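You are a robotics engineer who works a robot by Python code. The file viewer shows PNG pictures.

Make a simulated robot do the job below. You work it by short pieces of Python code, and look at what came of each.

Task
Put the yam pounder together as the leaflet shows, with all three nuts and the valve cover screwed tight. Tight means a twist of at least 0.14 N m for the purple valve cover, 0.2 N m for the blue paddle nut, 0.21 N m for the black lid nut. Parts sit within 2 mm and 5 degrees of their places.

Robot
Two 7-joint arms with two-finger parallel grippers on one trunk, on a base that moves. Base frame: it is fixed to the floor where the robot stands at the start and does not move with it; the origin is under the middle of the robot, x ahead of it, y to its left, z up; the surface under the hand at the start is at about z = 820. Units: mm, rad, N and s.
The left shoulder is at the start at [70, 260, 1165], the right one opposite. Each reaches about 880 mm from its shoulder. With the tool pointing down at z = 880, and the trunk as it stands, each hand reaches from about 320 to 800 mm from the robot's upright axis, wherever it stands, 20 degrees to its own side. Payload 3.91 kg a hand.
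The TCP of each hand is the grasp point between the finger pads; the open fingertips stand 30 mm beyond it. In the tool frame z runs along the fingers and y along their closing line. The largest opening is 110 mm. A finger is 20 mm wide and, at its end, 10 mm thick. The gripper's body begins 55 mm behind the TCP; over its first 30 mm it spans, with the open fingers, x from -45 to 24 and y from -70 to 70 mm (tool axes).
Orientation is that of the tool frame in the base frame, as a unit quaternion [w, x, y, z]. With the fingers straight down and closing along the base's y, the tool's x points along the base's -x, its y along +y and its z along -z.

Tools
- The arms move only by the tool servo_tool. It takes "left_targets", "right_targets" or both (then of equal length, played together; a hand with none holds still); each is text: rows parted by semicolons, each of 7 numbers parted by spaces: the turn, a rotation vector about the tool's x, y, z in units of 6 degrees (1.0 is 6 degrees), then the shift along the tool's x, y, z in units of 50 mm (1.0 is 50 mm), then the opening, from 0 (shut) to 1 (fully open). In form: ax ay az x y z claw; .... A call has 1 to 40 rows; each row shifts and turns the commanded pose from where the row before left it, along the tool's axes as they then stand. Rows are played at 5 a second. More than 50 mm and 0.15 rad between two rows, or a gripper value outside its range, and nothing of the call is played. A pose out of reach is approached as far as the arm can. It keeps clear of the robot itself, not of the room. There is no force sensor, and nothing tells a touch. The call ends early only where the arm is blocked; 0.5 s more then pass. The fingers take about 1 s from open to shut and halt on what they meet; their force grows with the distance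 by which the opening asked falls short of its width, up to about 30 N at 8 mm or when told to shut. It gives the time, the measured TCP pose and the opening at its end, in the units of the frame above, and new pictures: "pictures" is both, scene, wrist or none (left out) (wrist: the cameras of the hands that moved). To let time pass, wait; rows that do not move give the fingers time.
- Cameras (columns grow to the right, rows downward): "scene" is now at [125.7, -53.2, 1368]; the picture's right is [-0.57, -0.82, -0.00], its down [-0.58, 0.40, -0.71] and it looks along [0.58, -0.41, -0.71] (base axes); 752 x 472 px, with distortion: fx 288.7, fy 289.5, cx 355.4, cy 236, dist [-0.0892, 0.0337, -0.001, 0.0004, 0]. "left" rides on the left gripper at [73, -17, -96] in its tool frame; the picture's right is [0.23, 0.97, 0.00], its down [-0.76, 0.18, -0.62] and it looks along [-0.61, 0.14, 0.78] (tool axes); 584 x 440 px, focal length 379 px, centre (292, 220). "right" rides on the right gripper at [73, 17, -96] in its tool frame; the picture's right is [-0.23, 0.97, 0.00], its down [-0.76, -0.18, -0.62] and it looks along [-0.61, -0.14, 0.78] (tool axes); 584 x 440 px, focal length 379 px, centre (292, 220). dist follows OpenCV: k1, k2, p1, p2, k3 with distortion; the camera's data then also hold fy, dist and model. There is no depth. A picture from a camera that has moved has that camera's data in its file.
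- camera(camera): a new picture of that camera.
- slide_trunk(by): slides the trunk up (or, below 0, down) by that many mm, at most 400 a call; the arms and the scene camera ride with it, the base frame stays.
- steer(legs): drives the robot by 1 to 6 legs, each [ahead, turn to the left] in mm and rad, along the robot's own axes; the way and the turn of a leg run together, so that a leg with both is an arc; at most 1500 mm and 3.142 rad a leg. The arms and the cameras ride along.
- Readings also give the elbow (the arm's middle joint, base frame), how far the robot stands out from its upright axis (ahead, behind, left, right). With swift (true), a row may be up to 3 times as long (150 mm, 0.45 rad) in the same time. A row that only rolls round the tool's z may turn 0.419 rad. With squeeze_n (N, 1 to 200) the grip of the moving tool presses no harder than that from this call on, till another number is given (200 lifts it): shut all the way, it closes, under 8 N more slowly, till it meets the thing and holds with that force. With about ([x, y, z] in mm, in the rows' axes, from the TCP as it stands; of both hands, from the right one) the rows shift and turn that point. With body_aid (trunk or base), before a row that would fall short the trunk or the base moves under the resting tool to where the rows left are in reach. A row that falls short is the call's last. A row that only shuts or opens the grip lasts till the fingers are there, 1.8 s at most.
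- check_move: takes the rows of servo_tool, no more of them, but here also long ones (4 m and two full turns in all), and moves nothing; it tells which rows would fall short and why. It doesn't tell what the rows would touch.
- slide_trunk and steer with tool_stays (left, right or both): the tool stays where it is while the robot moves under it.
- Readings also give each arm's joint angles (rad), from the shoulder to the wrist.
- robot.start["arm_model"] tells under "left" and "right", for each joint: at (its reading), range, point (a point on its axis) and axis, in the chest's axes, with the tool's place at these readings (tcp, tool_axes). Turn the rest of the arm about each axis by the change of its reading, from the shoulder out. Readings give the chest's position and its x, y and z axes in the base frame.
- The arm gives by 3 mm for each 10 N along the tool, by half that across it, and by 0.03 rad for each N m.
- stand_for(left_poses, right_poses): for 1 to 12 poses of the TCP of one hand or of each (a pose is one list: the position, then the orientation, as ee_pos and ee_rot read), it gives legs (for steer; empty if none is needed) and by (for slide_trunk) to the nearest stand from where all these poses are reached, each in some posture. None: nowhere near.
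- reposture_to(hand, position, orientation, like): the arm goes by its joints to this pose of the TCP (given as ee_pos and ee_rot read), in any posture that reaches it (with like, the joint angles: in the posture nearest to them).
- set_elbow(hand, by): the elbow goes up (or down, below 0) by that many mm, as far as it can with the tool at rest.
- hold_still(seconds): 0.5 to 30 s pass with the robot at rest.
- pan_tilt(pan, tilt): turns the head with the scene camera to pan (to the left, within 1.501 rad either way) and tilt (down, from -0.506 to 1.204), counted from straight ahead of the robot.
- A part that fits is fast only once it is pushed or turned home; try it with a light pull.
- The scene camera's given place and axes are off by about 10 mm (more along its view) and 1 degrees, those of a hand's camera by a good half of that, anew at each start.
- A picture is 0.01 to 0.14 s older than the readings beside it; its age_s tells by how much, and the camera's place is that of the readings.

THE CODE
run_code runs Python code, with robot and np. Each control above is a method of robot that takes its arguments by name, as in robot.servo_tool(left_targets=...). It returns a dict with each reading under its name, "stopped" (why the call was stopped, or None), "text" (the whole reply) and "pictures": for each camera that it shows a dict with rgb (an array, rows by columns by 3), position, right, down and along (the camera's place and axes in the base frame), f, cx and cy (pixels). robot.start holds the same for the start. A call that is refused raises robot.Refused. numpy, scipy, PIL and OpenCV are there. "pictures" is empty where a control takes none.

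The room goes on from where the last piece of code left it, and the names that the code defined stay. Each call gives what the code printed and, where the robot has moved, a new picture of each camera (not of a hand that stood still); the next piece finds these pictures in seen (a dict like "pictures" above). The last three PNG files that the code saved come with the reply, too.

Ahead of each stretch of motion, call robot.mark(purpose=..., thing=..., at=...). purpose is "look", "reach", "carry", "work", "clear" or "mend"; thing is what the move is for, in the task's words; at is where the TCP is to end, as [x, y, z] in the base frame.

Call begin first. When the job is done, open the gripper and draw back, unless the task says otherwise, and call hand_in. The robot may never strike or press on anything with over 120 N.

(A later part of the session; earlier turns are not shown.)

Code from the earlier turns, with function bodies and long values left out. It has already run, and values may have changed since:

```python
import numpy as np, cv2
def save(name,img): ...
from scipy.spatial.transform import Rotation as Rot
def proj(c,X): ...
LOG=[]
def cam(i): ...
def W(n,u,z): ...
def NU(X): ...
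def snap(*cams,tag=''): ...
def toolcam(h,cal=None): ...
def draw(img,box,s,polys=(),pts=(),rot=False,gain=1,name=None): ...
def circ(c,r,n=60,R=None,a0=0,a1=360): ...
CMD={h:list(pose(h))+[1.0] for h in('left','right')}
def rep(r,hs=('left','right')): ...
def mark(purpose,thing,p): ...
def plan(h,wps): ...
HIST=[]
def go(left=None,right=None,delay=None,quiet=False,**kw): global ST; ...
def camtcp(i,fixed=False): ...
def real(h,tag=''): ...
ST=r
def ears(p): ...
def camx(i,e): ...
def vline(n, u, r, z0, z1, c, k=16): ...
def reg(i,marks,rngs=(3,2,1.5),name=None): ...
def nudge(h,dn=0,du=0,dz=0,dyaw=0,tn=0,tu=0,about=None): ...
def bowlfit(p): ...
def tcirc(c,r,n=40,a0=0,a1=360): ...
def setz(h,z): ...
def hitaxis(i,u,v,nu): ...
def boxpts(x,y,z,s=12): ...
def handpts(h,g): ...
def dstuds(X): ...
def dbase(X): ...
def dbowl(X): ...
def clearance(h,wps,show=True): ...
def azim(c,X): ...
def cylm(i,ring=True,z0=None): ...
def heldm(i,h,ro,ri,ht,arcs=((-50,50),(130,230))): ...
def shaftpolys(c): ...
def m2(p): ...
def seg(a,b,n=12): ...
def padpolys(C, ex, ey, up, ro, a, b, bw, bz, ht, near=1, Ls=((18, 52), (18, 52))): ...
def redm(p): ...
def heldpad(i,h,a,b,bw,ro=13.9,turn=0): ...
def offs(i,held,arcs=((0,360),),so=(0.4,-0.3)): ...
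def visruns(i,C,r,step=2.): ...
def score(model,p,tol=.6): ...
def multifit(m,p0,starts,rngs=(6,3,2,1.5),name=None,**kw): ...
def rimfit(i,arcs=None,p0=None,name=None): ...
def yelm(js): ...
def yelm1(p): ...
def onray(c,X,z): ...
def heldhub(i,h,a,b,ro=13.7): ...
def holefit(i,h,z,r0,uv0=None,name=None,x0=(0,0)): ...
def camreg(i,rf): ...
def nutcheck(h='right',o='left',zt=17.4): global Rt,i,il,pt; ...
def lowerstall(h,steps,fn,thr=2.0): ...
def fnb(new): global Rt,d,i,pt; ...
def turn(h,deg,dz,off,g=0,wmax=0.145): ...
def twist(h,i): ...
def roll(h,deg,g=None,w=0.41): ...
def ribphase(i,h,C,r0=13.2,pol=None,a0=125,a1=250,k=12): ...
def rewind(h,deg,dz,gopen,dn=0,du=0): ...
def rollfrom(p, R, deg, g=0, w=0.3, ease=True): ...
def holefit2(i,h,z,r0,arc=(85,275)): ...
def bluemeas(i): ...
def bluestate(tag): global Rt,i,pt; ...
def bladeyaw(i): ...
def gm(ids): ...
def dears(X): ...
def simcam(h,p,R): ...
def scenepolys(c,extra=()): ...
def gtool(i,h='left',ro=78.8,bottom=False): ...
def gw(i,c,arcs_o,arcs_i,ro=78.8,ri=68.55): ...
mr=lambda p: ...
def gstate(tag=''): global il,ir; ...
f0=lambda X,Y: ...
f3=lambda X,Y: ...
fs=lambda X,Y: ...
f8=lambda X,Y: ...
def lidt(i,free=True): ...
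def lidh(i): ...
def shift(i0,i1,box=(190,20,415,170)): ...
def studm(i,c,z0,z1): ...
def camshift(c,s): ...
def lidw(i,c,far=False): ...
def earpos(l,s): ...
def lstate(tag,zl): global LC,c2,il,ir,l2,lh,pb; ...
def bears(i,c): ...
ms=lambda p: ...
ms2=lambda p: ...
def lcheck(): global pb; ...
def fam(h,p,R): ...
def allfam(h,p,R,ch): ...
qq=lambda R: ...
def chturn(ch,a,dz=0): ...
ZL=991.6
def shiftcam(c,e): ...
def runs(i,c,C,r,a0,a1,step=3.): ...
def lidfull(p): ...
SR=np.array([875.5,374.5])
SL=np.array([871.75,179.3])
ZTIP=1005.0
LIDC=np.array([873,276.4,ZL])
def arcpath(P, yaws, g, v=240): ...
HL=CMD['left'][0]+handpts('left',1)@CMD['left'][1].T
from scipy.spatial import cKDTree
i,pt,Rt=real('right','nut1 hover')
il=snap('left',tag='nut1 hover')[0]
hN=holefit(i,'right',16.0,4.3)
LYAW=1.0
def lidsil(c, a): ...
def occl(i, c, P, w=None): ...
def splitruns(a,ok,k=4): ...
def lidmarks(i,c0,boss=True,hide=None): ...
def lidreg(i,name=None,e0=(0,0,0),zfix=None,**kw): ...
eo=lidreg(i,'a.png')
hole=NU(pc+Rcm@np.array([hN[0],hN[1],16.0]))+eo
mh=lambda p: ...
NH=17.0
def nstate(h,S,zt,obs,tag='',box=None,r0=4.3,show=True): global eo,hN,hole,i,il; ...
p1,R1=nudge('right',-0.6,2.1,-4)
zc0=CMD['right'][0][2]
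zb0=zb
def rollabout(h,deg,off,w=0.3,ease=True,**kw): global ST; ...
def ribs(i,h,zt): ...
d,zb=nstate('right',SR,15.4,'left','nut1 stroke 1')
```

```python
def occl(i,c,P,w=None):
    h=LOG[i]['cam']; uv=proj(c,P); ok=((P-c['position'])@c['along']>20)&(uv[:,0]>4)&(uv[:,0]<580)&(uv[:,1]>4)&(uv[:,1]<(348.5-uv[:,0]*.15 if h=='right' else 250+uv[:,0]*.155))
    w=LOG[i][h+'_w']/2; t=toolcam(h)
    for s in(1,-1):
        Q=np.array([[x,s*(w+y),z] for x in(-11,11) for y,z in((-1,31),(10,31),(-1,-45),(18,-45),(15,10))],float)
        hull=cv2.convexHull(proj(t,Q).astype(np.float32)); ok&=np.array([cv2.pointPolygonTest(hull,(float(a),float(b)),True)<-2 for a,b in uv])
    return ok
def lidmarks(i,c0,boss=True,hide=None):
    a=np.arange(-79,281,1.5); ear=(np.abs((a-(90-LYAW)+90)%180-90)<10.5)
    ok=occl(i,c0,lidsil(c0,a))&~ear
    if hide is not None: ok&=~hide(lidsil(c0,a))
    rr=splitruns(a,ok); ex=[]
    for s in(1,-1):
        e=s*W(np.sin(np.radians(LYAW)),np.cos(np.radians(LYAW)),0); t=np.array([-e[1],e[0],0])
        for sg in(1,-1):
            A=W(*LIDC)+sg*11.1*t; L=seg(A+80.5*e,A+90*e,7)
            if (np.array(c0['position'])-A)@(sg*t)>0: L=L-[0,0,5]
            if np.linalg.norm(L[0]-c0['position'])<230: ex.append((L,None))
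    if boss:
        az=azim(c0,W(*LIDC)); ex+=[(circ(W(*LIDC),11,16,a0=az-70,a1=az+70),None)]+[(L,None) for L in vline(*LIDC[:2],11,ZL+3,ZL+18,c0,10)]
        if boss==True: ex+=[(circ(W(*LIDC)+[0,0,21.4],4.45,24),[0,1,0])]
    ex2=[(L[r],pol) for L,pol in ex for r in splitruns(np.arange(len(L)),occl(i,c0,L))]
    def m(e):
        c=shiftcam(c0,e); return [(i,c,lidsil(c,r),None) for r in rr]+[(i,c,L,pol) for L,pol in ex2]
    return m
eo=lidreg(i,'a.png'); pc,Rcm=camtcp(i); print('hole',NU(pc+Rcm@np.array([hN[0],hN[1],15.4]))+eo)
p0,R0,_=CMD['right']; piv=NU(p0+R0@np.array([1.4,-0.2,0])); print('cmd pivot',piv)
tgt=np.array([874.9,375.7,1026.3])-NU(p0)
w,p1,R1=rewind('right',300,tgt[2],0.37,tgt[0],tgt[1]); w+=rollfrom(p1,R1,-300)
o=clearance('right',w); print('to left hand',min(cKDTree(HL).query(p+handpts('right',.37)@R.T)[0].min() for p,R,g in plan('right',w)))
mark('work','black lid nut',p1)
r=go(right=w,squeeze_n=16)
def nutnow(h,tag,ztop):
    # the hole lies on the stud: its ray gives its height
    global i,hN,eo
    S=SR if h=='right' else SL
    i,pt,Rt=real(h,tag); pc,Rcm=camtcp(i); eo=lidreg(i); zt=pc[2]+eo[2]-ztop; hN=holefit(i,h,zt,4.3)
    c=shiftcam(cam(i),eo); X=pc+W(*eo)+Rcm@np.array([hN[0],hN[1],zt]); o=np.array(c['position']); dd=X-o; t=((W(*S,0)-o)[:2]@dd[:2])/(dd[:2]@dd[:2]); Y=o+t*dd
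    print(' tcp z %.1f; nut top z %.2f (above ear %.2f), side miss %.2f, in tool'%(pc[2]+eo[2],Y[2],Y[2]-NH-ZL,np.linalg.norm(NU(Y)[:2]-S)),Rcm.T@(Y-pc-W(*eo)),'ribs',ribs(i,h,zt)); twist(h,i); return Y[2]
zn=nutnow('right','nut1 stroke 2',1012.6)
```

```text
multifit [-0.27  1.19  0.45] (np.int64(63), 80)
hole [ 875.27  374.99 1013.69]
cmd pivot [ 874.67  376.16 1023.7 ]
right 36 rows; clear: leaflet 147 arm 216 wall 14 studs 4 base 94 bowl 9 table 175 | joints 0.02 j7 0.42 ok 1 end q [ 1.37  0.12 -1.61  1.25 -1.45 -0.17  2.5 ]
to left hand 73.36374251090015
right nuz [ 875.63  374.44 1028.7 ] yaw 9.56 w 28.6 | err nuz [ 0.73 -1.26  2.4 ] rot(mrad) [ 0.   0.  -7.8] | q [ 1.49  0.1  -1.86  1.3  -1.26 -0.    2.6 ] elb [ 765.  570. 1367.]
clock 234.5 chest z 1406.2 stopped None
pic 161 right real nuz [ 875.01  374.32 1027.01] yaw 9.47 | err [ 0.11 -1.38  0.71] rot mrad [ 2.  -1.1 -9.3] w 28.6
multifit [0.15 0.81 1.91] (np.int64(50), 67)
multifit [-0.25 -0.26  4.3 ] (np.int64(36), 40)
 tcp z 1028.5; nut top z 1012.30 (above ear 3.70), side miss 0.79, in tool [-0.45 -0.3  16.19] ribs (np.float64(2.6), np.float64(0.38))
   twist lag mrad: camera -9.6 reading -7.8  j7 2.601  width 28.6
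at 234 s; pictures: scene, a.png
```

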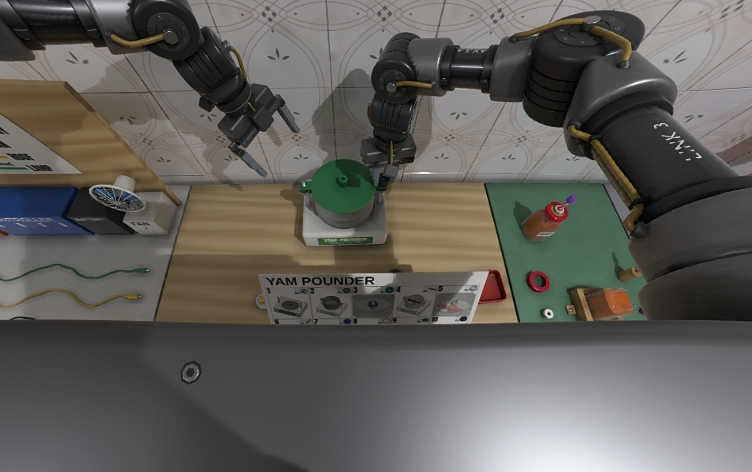

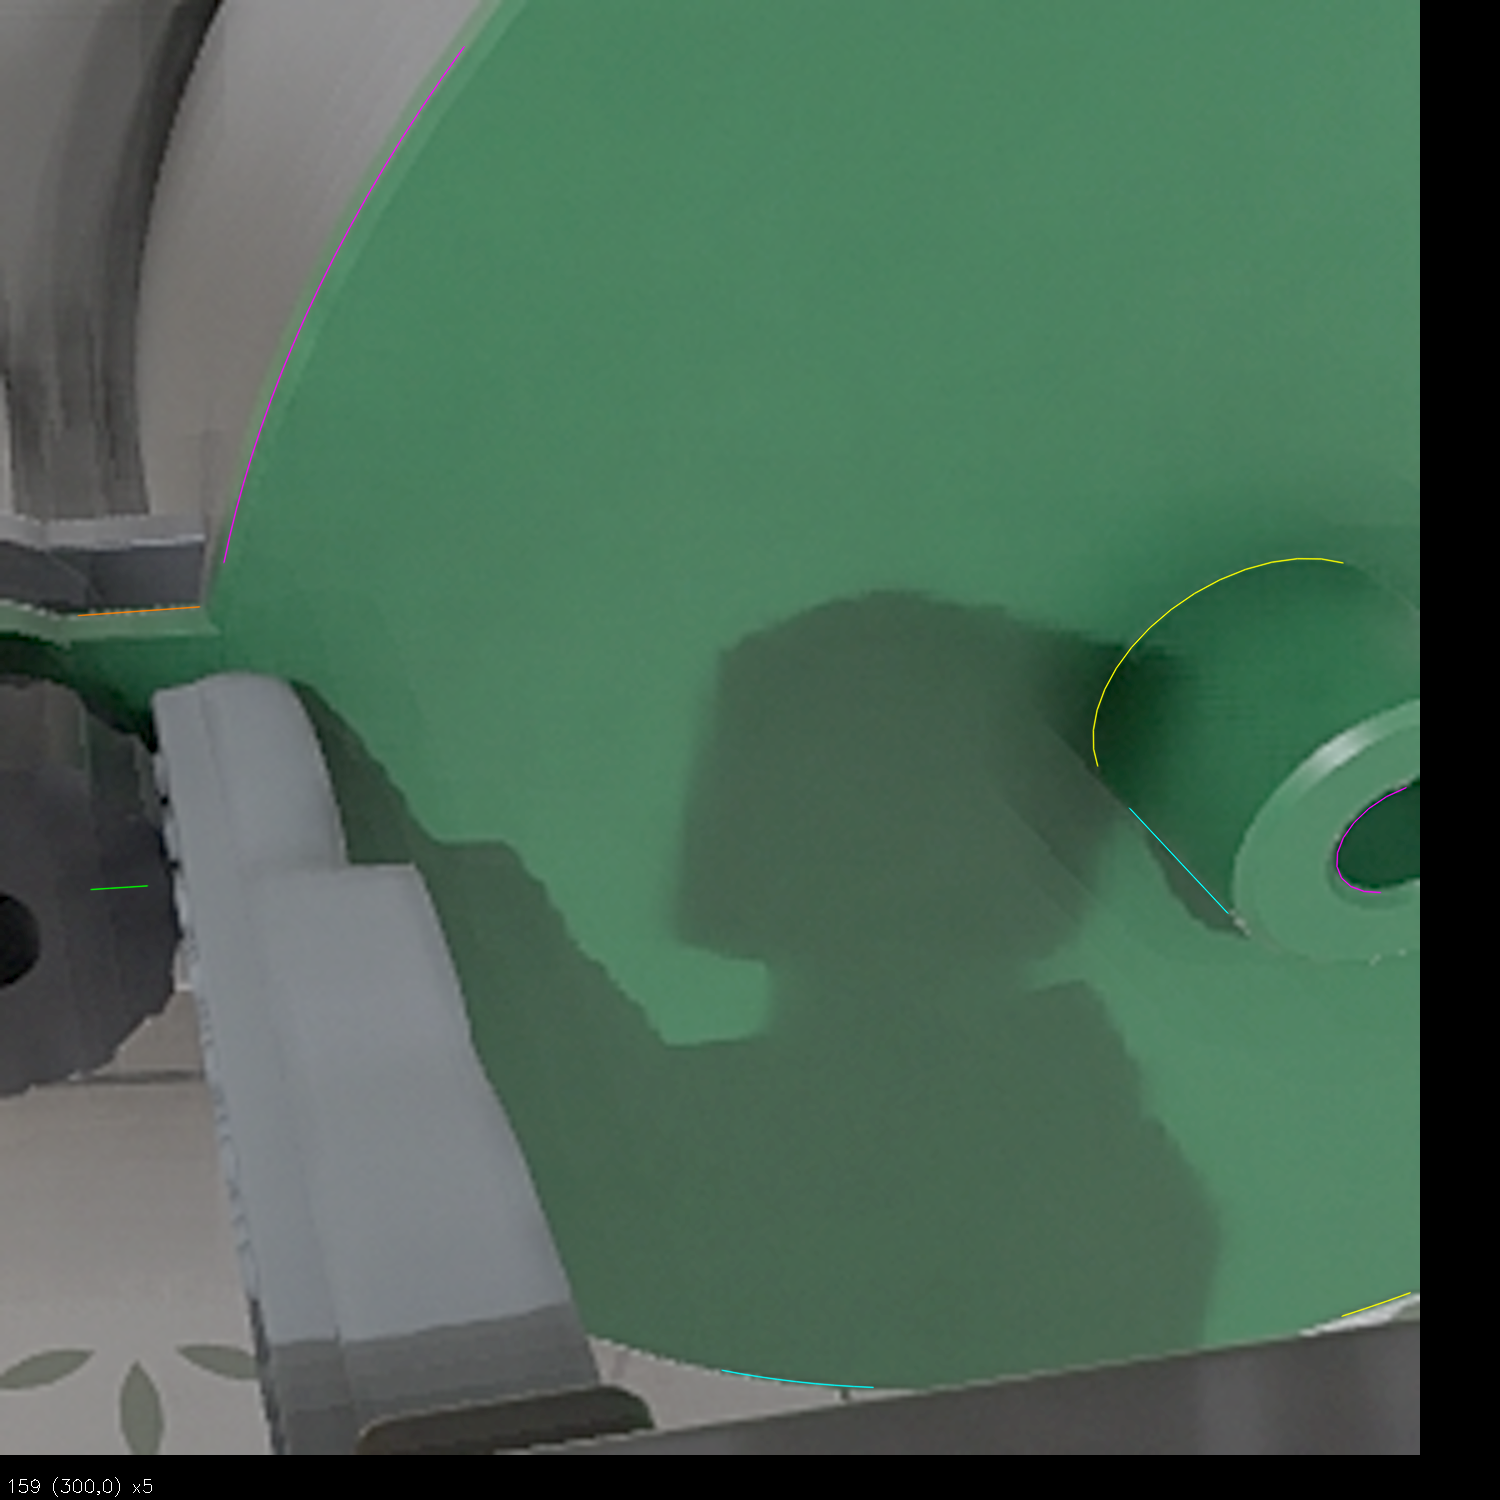

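```python
for k,dz in((3,-1.1),(4,-1.0)):
    w,p1,R1=rewind('right',300,dz,0.37); w+=rollfrom(p1,R1,-300)
    mark('work','black lid nut',p1)
    r=go(right=w,quiet=True); zp=zn
    zn=nutnow('right','nut1 stroke %d'%k,zp-1.0)
    if r['stopped'] or zp-zn<0.3: break
il=snap('left')[0]
a=draw(LOG[i]['rgb'],(230,90,370,230),7,[],gain=1.7); b=draw(LOG[il]['rgb'],(320,180,390,250),14,[],gain=1.6,rot=True); save('a.png',np.hstack([a,b]))
```

```text
pic 162 right real nuz [ 876.53  374.2  1025.66] yaw 9.49 | err [ 1.63 -1.5   0.46] rot mrad [-2.9 -4.3 -8.8] w 28.6
multifit [-1.92  0.88  0.91] (np.int64(48), 64)
multifit [-0.88 -0.34  4.31] (np.int64(36), 40)
 tcp z 1026.7; nut top z 1011.85 (above ear 3.25), side miss 0.72, in tool [-0.5  -0.26 14.89] ribs (np.float64(2.6), np.float64(0.42))
   twist lag mrad: camera -8.6 reading -9.7  j7 2.594  width 28.6
pic 163 right real nuz [ 875.71  374.53 1024.65] yaw 9.51 | err [ 0.81 -1.17  0.45] rot mrad [-0.1 -0.  -8.6] w 28.6
multifit [-1.15  0.49  1.48] (np.int64(50), 64)
multifit [-0.65 -0.25  4.12] (np.int64(30), 40)
 tcp z 1026.2; nut top z 1010.88 (above ear 2.28), side miss 0.70, in tool [-0.62 -0.25 15.31] ribs (np.float64(1.5), np.float64(0.33))
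   twist lag mrad: camera -8.3 reading -9.7  j7 2.609  width 28.6
at 253 s; pictures: scene, a.png
```

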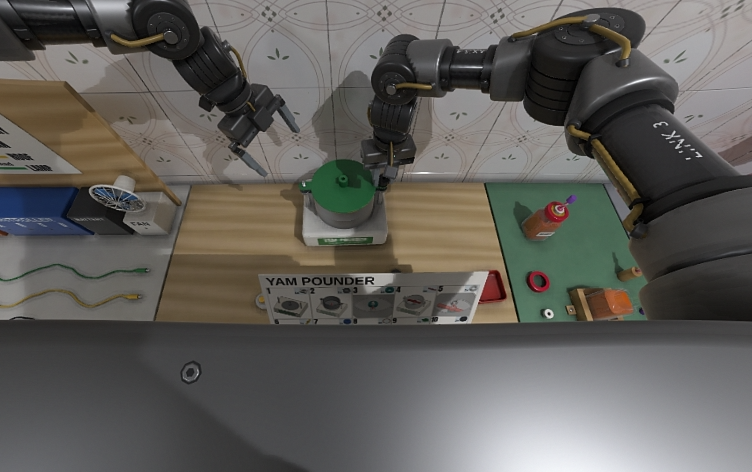

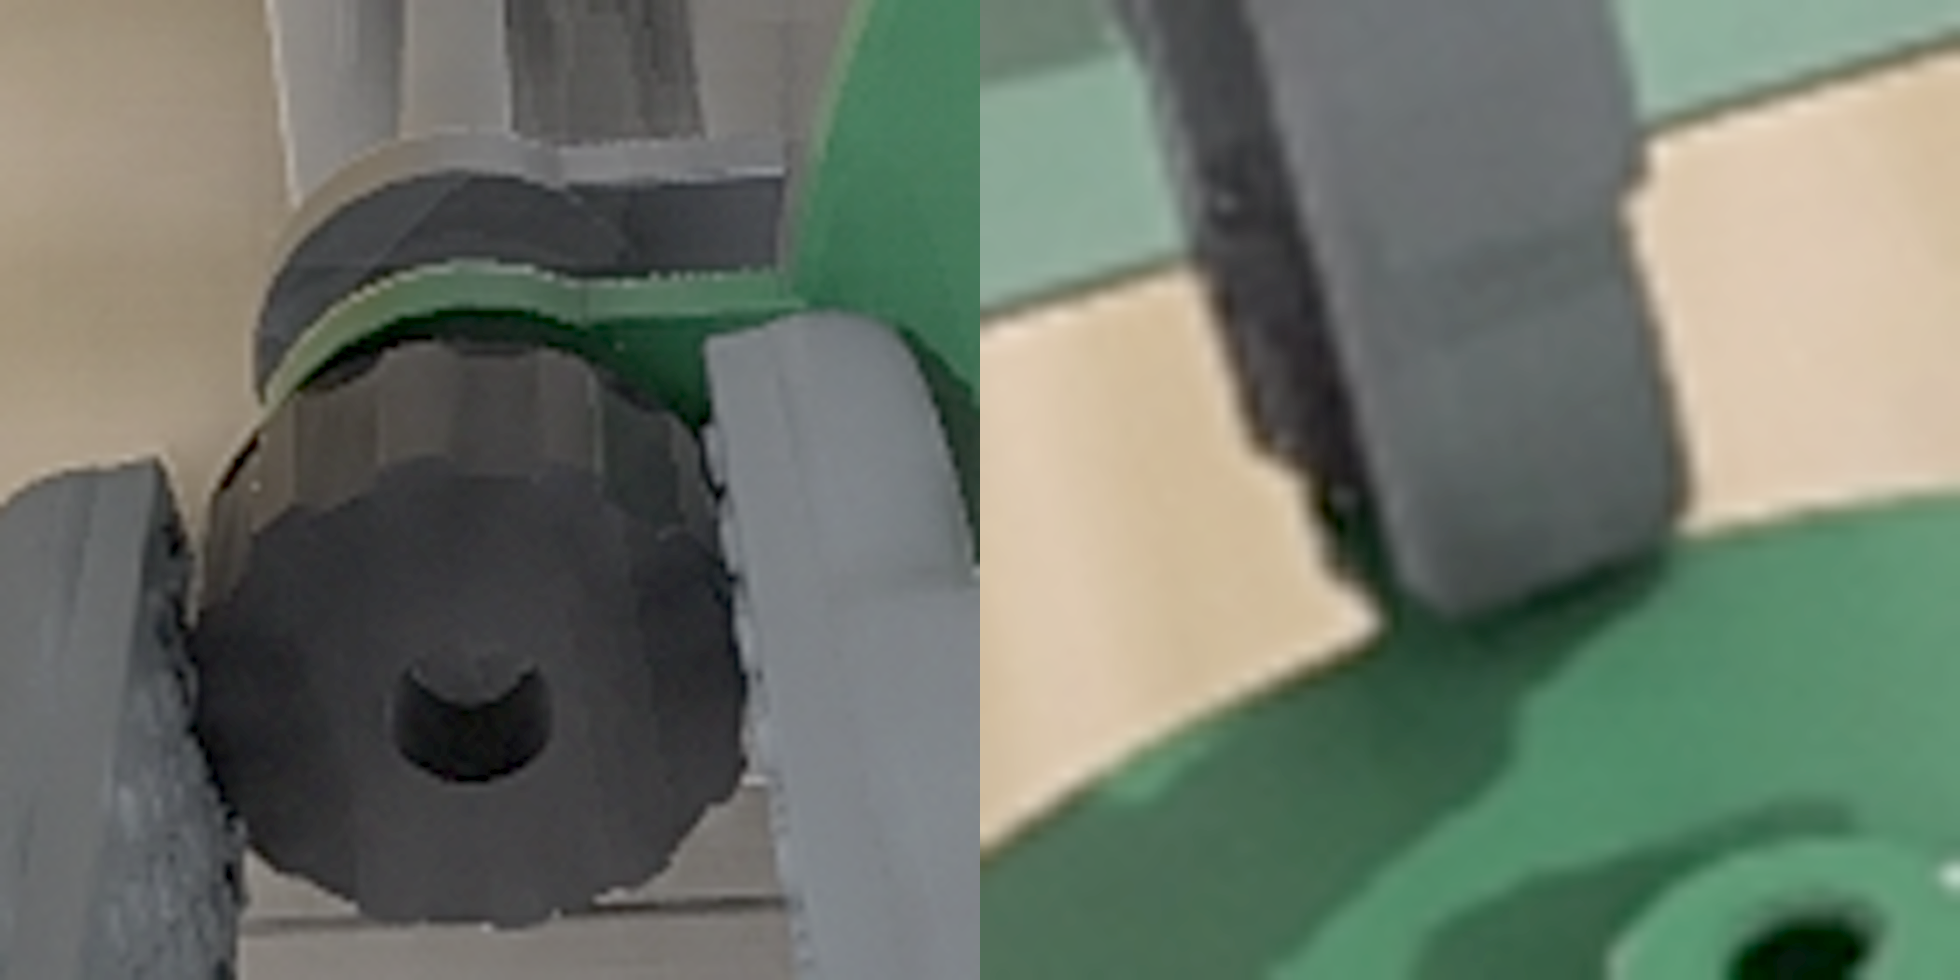

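```python
def tipdepth(i,h,zt,name=None):
    c=toolcam(h); az=np.degrees(np.arctan2(c['position'][1],c['position'][0]))+180
    hh=holefit2(i,h,zt,4.3,arc=(az-95,az+95))
    m=lambda p:[(i,c,tcirc([hh[0],hh[1],zt+p[0]],2.95,16,az-55,az+55),[-1/3]*3)]
    dd=multifit(m,[5.],[np.array([a]) for a in(-2,-1,0,1,2)],rngs=(2.5,1.5),thr=1)
    if name:
        uv=proj(c,[hh[0],hh[1],zt])[0].astype(int)
        draw(LOG[i]['rgb'],(uv[0]-20,uv[1]-20,uv[0]+20,uv[1]+20),20,[proj(c,tcirc([hh[0],hh[1],zt],4.3)),proj(c,m(dd)[0][2])],gain=2.2,name=name)
    print(' tip depth %.2f hole'%dd[0],hh); return dd[0],hh
td0,_=tipdepth(i,'right',15.3,'a.png')
w,p1,R1=rewind('right',300,-0.8,0.37); w+=rollfrom(p1,R1,-300)
mark('work','black lid nut',p1)
r=go(right=w,quiet=True); zn=nutnow('right','nut1 stroke 5',zn-1.0)
td1,_=tipdepth(i,'right',15.5,'b.png')
draw(LOG[i]['rgb'],(230,90,370,230),7,[],gain=1.7,name='c.png')
```

```text
multifit [-0.39 -0.26] (np.int64(27), 30)
multifit [5.38] (np.int64(16), 16)
 tip depth 5.38 hole [-0.39 -0.26]
pic 165 right real nuz [ 876.35  374.14 1024.27] yaw 9.59 | err [ 1.45 -1.56  0.87] rot mrad [ 3.9  0.  -7.2] w 28.6
multifit [-2.45  0.68 -0.48] (np.int64(42), 65)
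multifit [ 0.34 -0.05  4.02] (np.int64(29), 40)
 tcp z 1023.9; nut top z 1007.02 (above ear -1.58), side miss 0.46, in tool [-1.62 -0.44 16.91] ribs (np.float64(-2.1), np.float64(0.39))
   twist lag mrad: camera -7.6 reading -5.8  j7 2.602  width 28.6
multifit [-0.38 -0.25] (np.int64(26), 30)
multifit [4.24] (np.int64(16), 16)
 tip depth 4.24 hole [-0.38 -0.25]
at 262 s; pictures: scene, a.png, b.png, c.png
```

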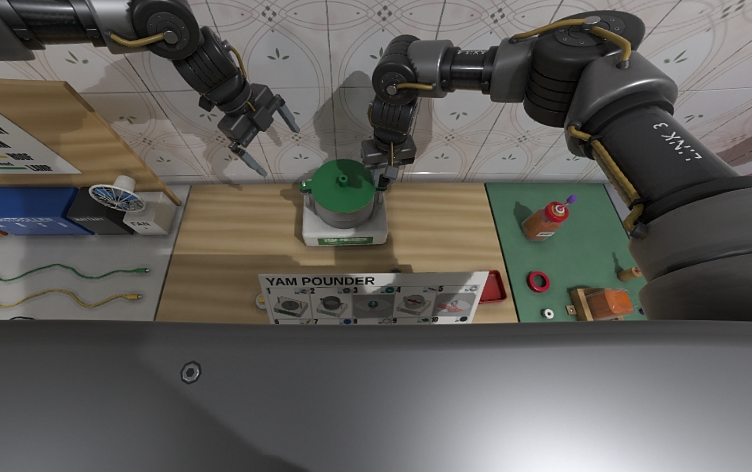

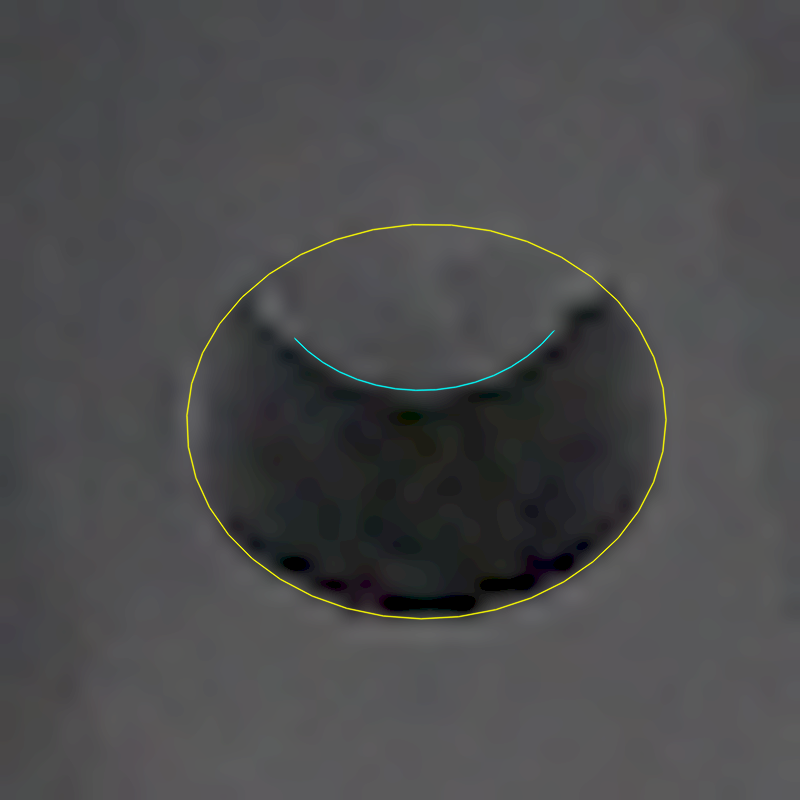

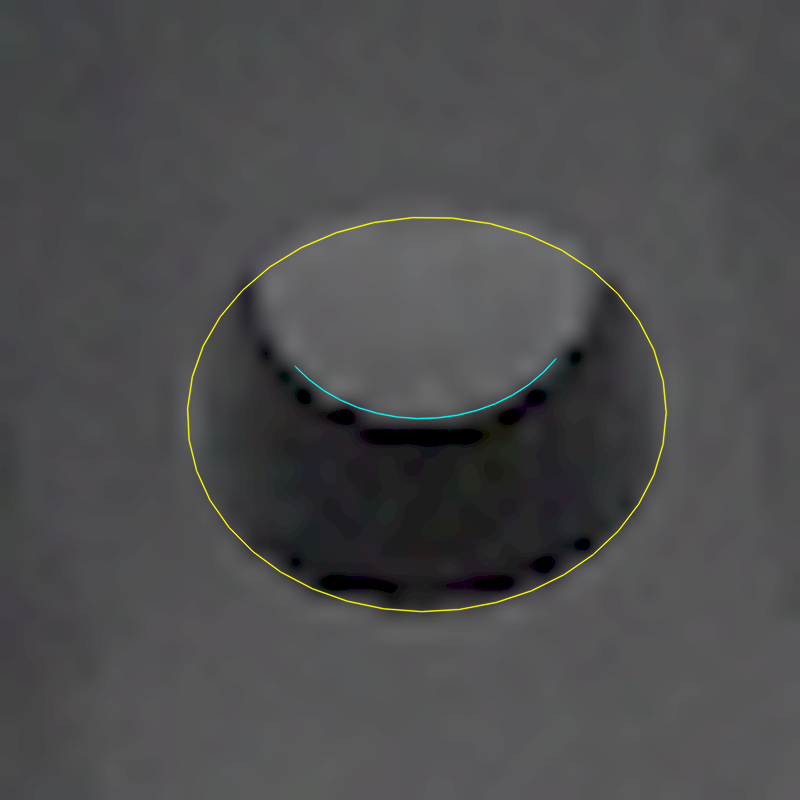

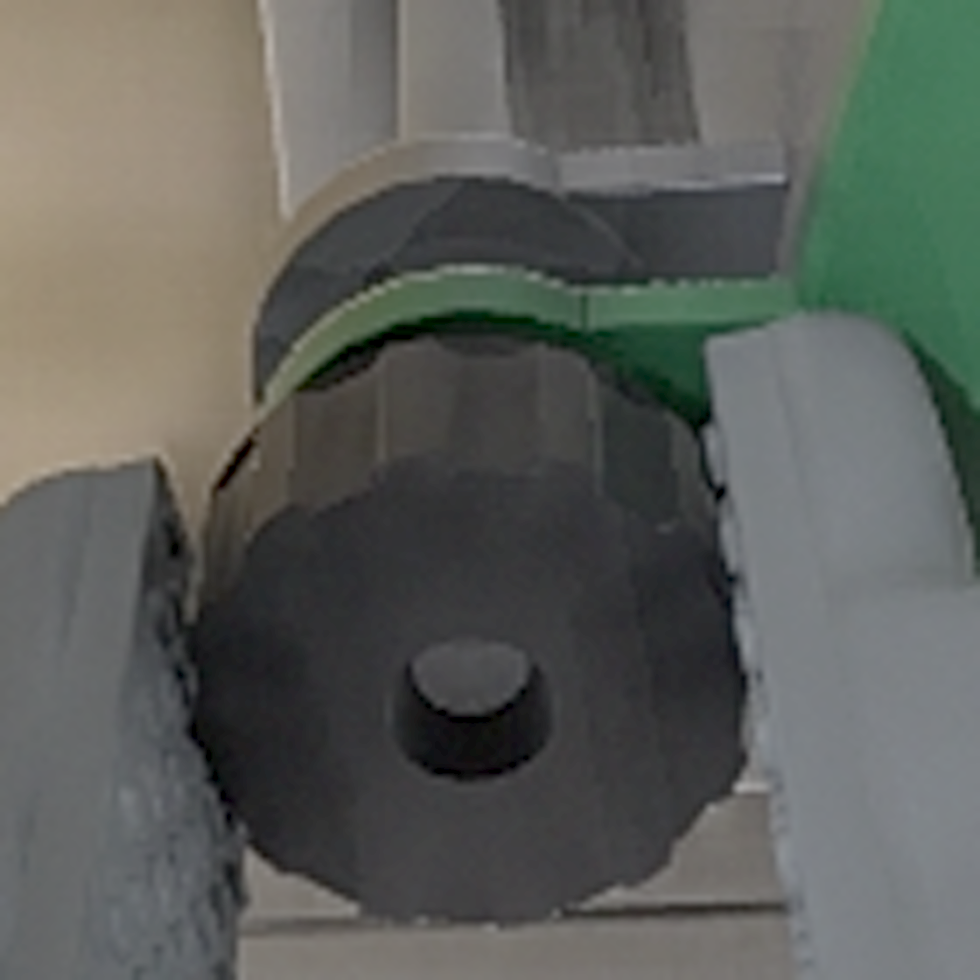

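```python
print('ribs',ribphase(i,'right',[-0.38,-0.25,15.8],r0=14.1,a0=135,a1=235))
w,p1,R1=rewind('right',300,-0.4,0.37); w+=rollfrom(p1,R1,-210,w=0.26)
mark('work','black lid nut',p1)
r=go(right=w)
def nutin(h,tag,zt,name='b.png'):
    global i
    i,pt,Rt=real(h,tag); td,hh=tipdepth(i,h,zt,name); print(' ribs',ribphase(i,h,[hh[0],hh[1],zt+.3],r0=14.1,a0=135,a1=235)); twist(h,i); return td
td2=nutin('right','nut1 stroke 6',15.8)
il=snap('left')[0]
a=draw(LOG[i]['rgb'],(230,90,370,230),7,[],gain=1.7); b=draw(LOG[il]['rgb'],(320,180,390,250),14,[],gain=1.6,rot=True); save('a.png',np.hstack([a,b]))
```

```text
ribs (np.float64(-1.6), np.float64(0.38))
right nuz [ 874.86  376.43 1024.2 ] yaw 99.12 w 28.6 | err nuz [-0.04  0.73  1.2 ] rot(mrad) [ -1.    1.7 -15.3] | q [ 1.49  0.1  -1.87  1.3  -1.25  0.01  1.04] elb [ 764.  569. 1364.]
clock 269.7 chest z 1403.6 stopped None
pic 166 right real nuz [ 875.08  376.14 1024.66] yaw 99.18 | err [0.18 0.44 1.66] rot mrad [ -1.6   1.  -14.3] w 28.6
multifit [-0.77 -0.13] (np.int64(23), 30)
multifit [3.47] (np.int64(16), 16)
 tip depth 3.47 hole [-0.77 -0.13]
 ribs (np.float64(1.4), np.float64(0.36))
   twist lag mrad: camera -14.1 reading -15.3  j7 1.037  width 28.6
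at 270 s; pictures: scene, right, b.png, a.png
```

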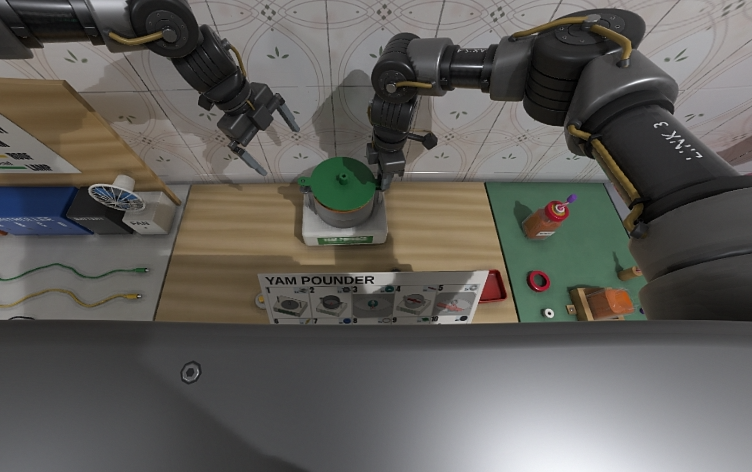

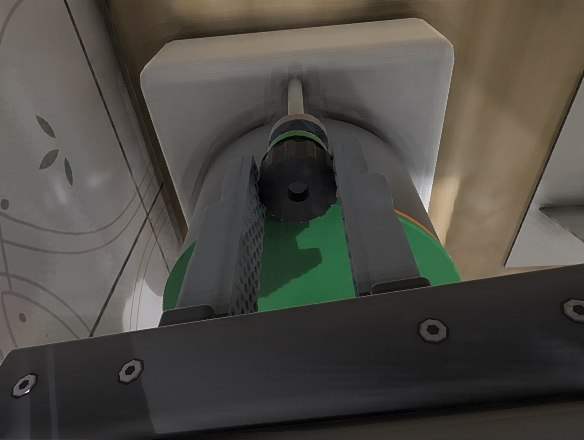

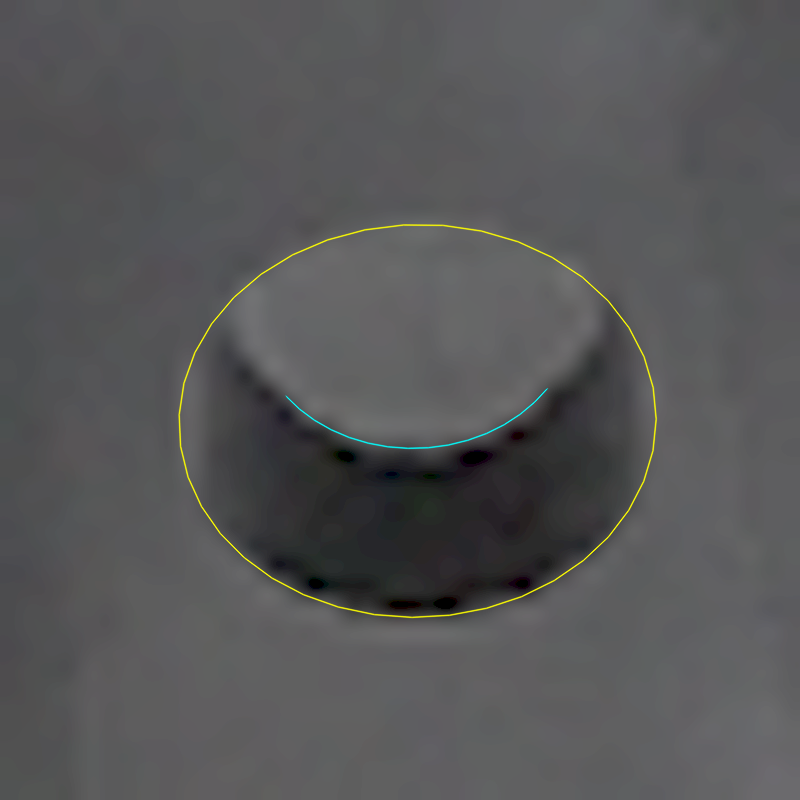

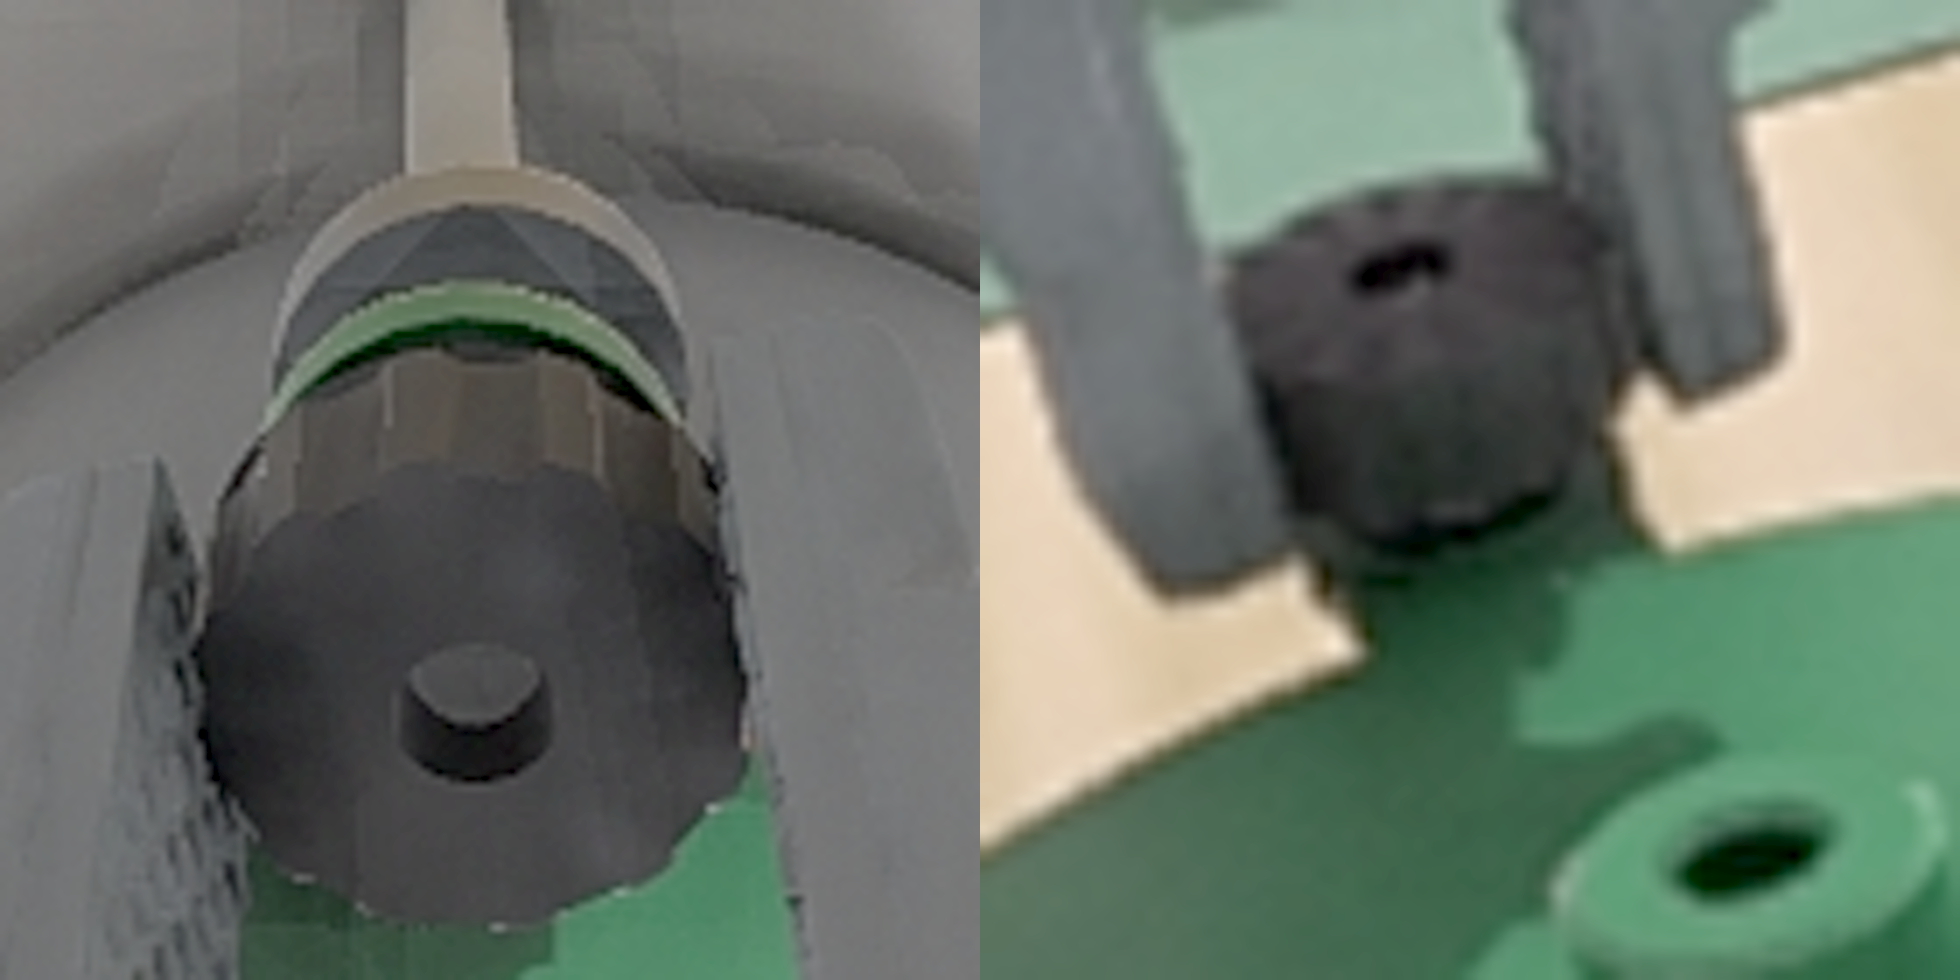

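```python
a=draw(LOG[164]['rgb'],(215,10,440,240),4,[],gain=1.3,rot=True); b=draw(LOG[il]['rgb'],(215,10,440,240),4,[],gain=1.3,rot=True); save('a.png',np.hstack([a,b]))
isn=snap('scene')[0]; draw(LOG[isn]['rgb'],(285,140,410,250),10,[],gain=1.3,name='b.png')
print(il,LOG[164]['cam'])
```

```text
167 left
at 270 s; pictures: a.png, b.png
```

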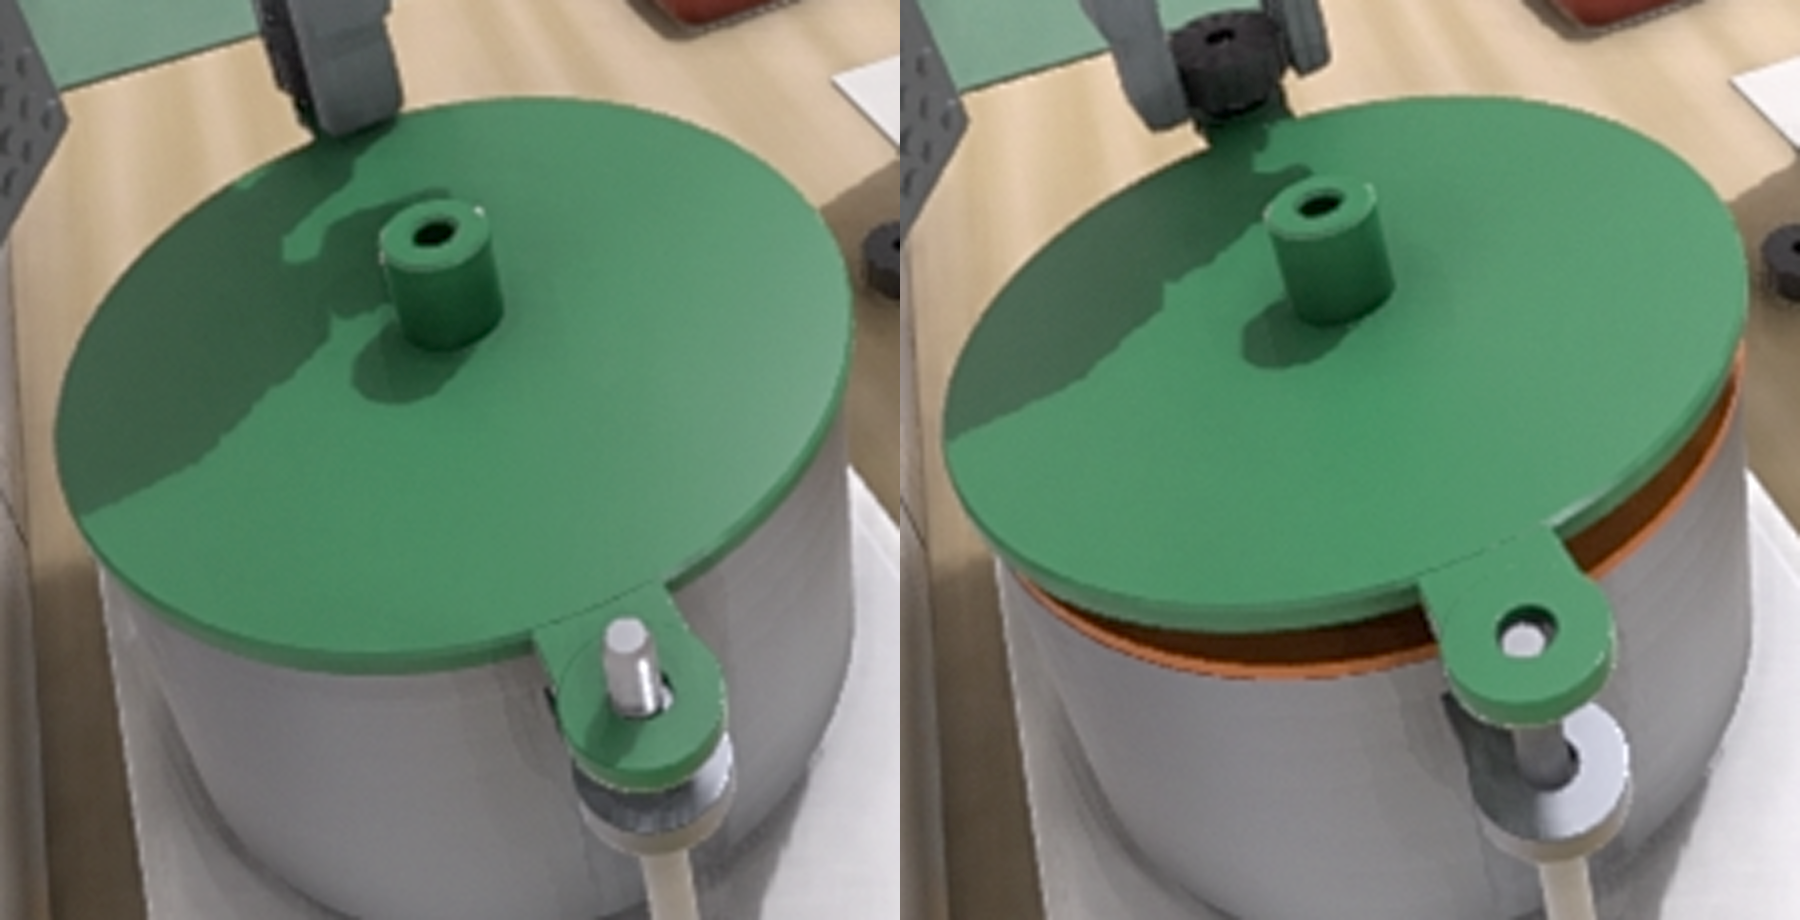

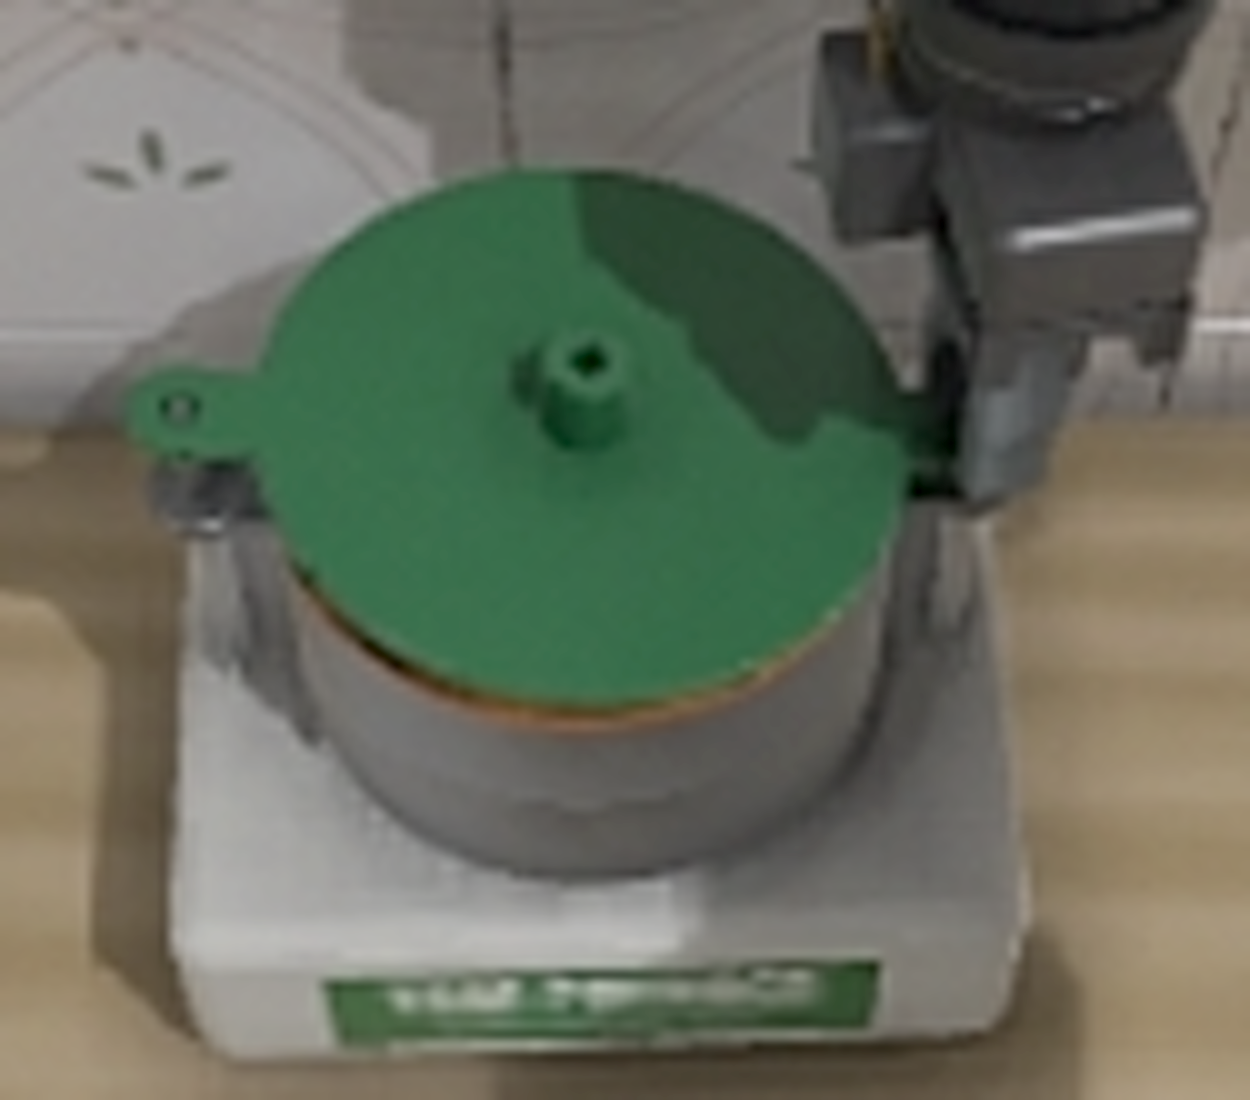

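```python
p1,R1,_=CMD['right']
w=rollfrom(p1,R1,215,w=0.2)
mark('mend','black lid nut',p1)
r=go(right=w)
td3=nutin('right','nut1 backed off',15.3)
il=snap('left')[0]
a=draw(LOG[152]['rgb'],(215,10,440,240),4,[],gain=1.3,rot=True); b=draw(LOG[il]['rgb'],(215,10,440,240),4,[],gain=1.3,rot=True); save('a.png',np.hstack([a,b]))
```

```text
right nuz [ 872.54  373.55 1025.4 ] yaw -45.35 w 28.6 | err nuz [-2.36 -2.15  2.4 ] rot(mrad) [ 4.3 -1.1 -6.1] | q [ 1.68  0.01 -2.28  1.4  -0.88  0.23 -2.51] elb [ 765.  540. 1427.]
clock 274.1 chest z 1406.8 stopped None
pic 169 right real nuz [ 874.09  373.65 1025.24] yaw -45.34 | err [-0.81 -2.05  2.24] rot mrad [ 6. -2. -6.] w 28.6
multifit [-0.39 -0.02] (np.int64(24), 30)
multifit [4.16] (np.int64(16), 16)
 tip depth 4.16 hole [-0.39 -0.02]
 ribs (np.float64(0.6), np.float64(0.38))
   twist lag mrad: camera -5.9 reading -6.1  j7 -2.512  width 28.6
at 274 s; pictures: scene, right, b.png, a.png
```

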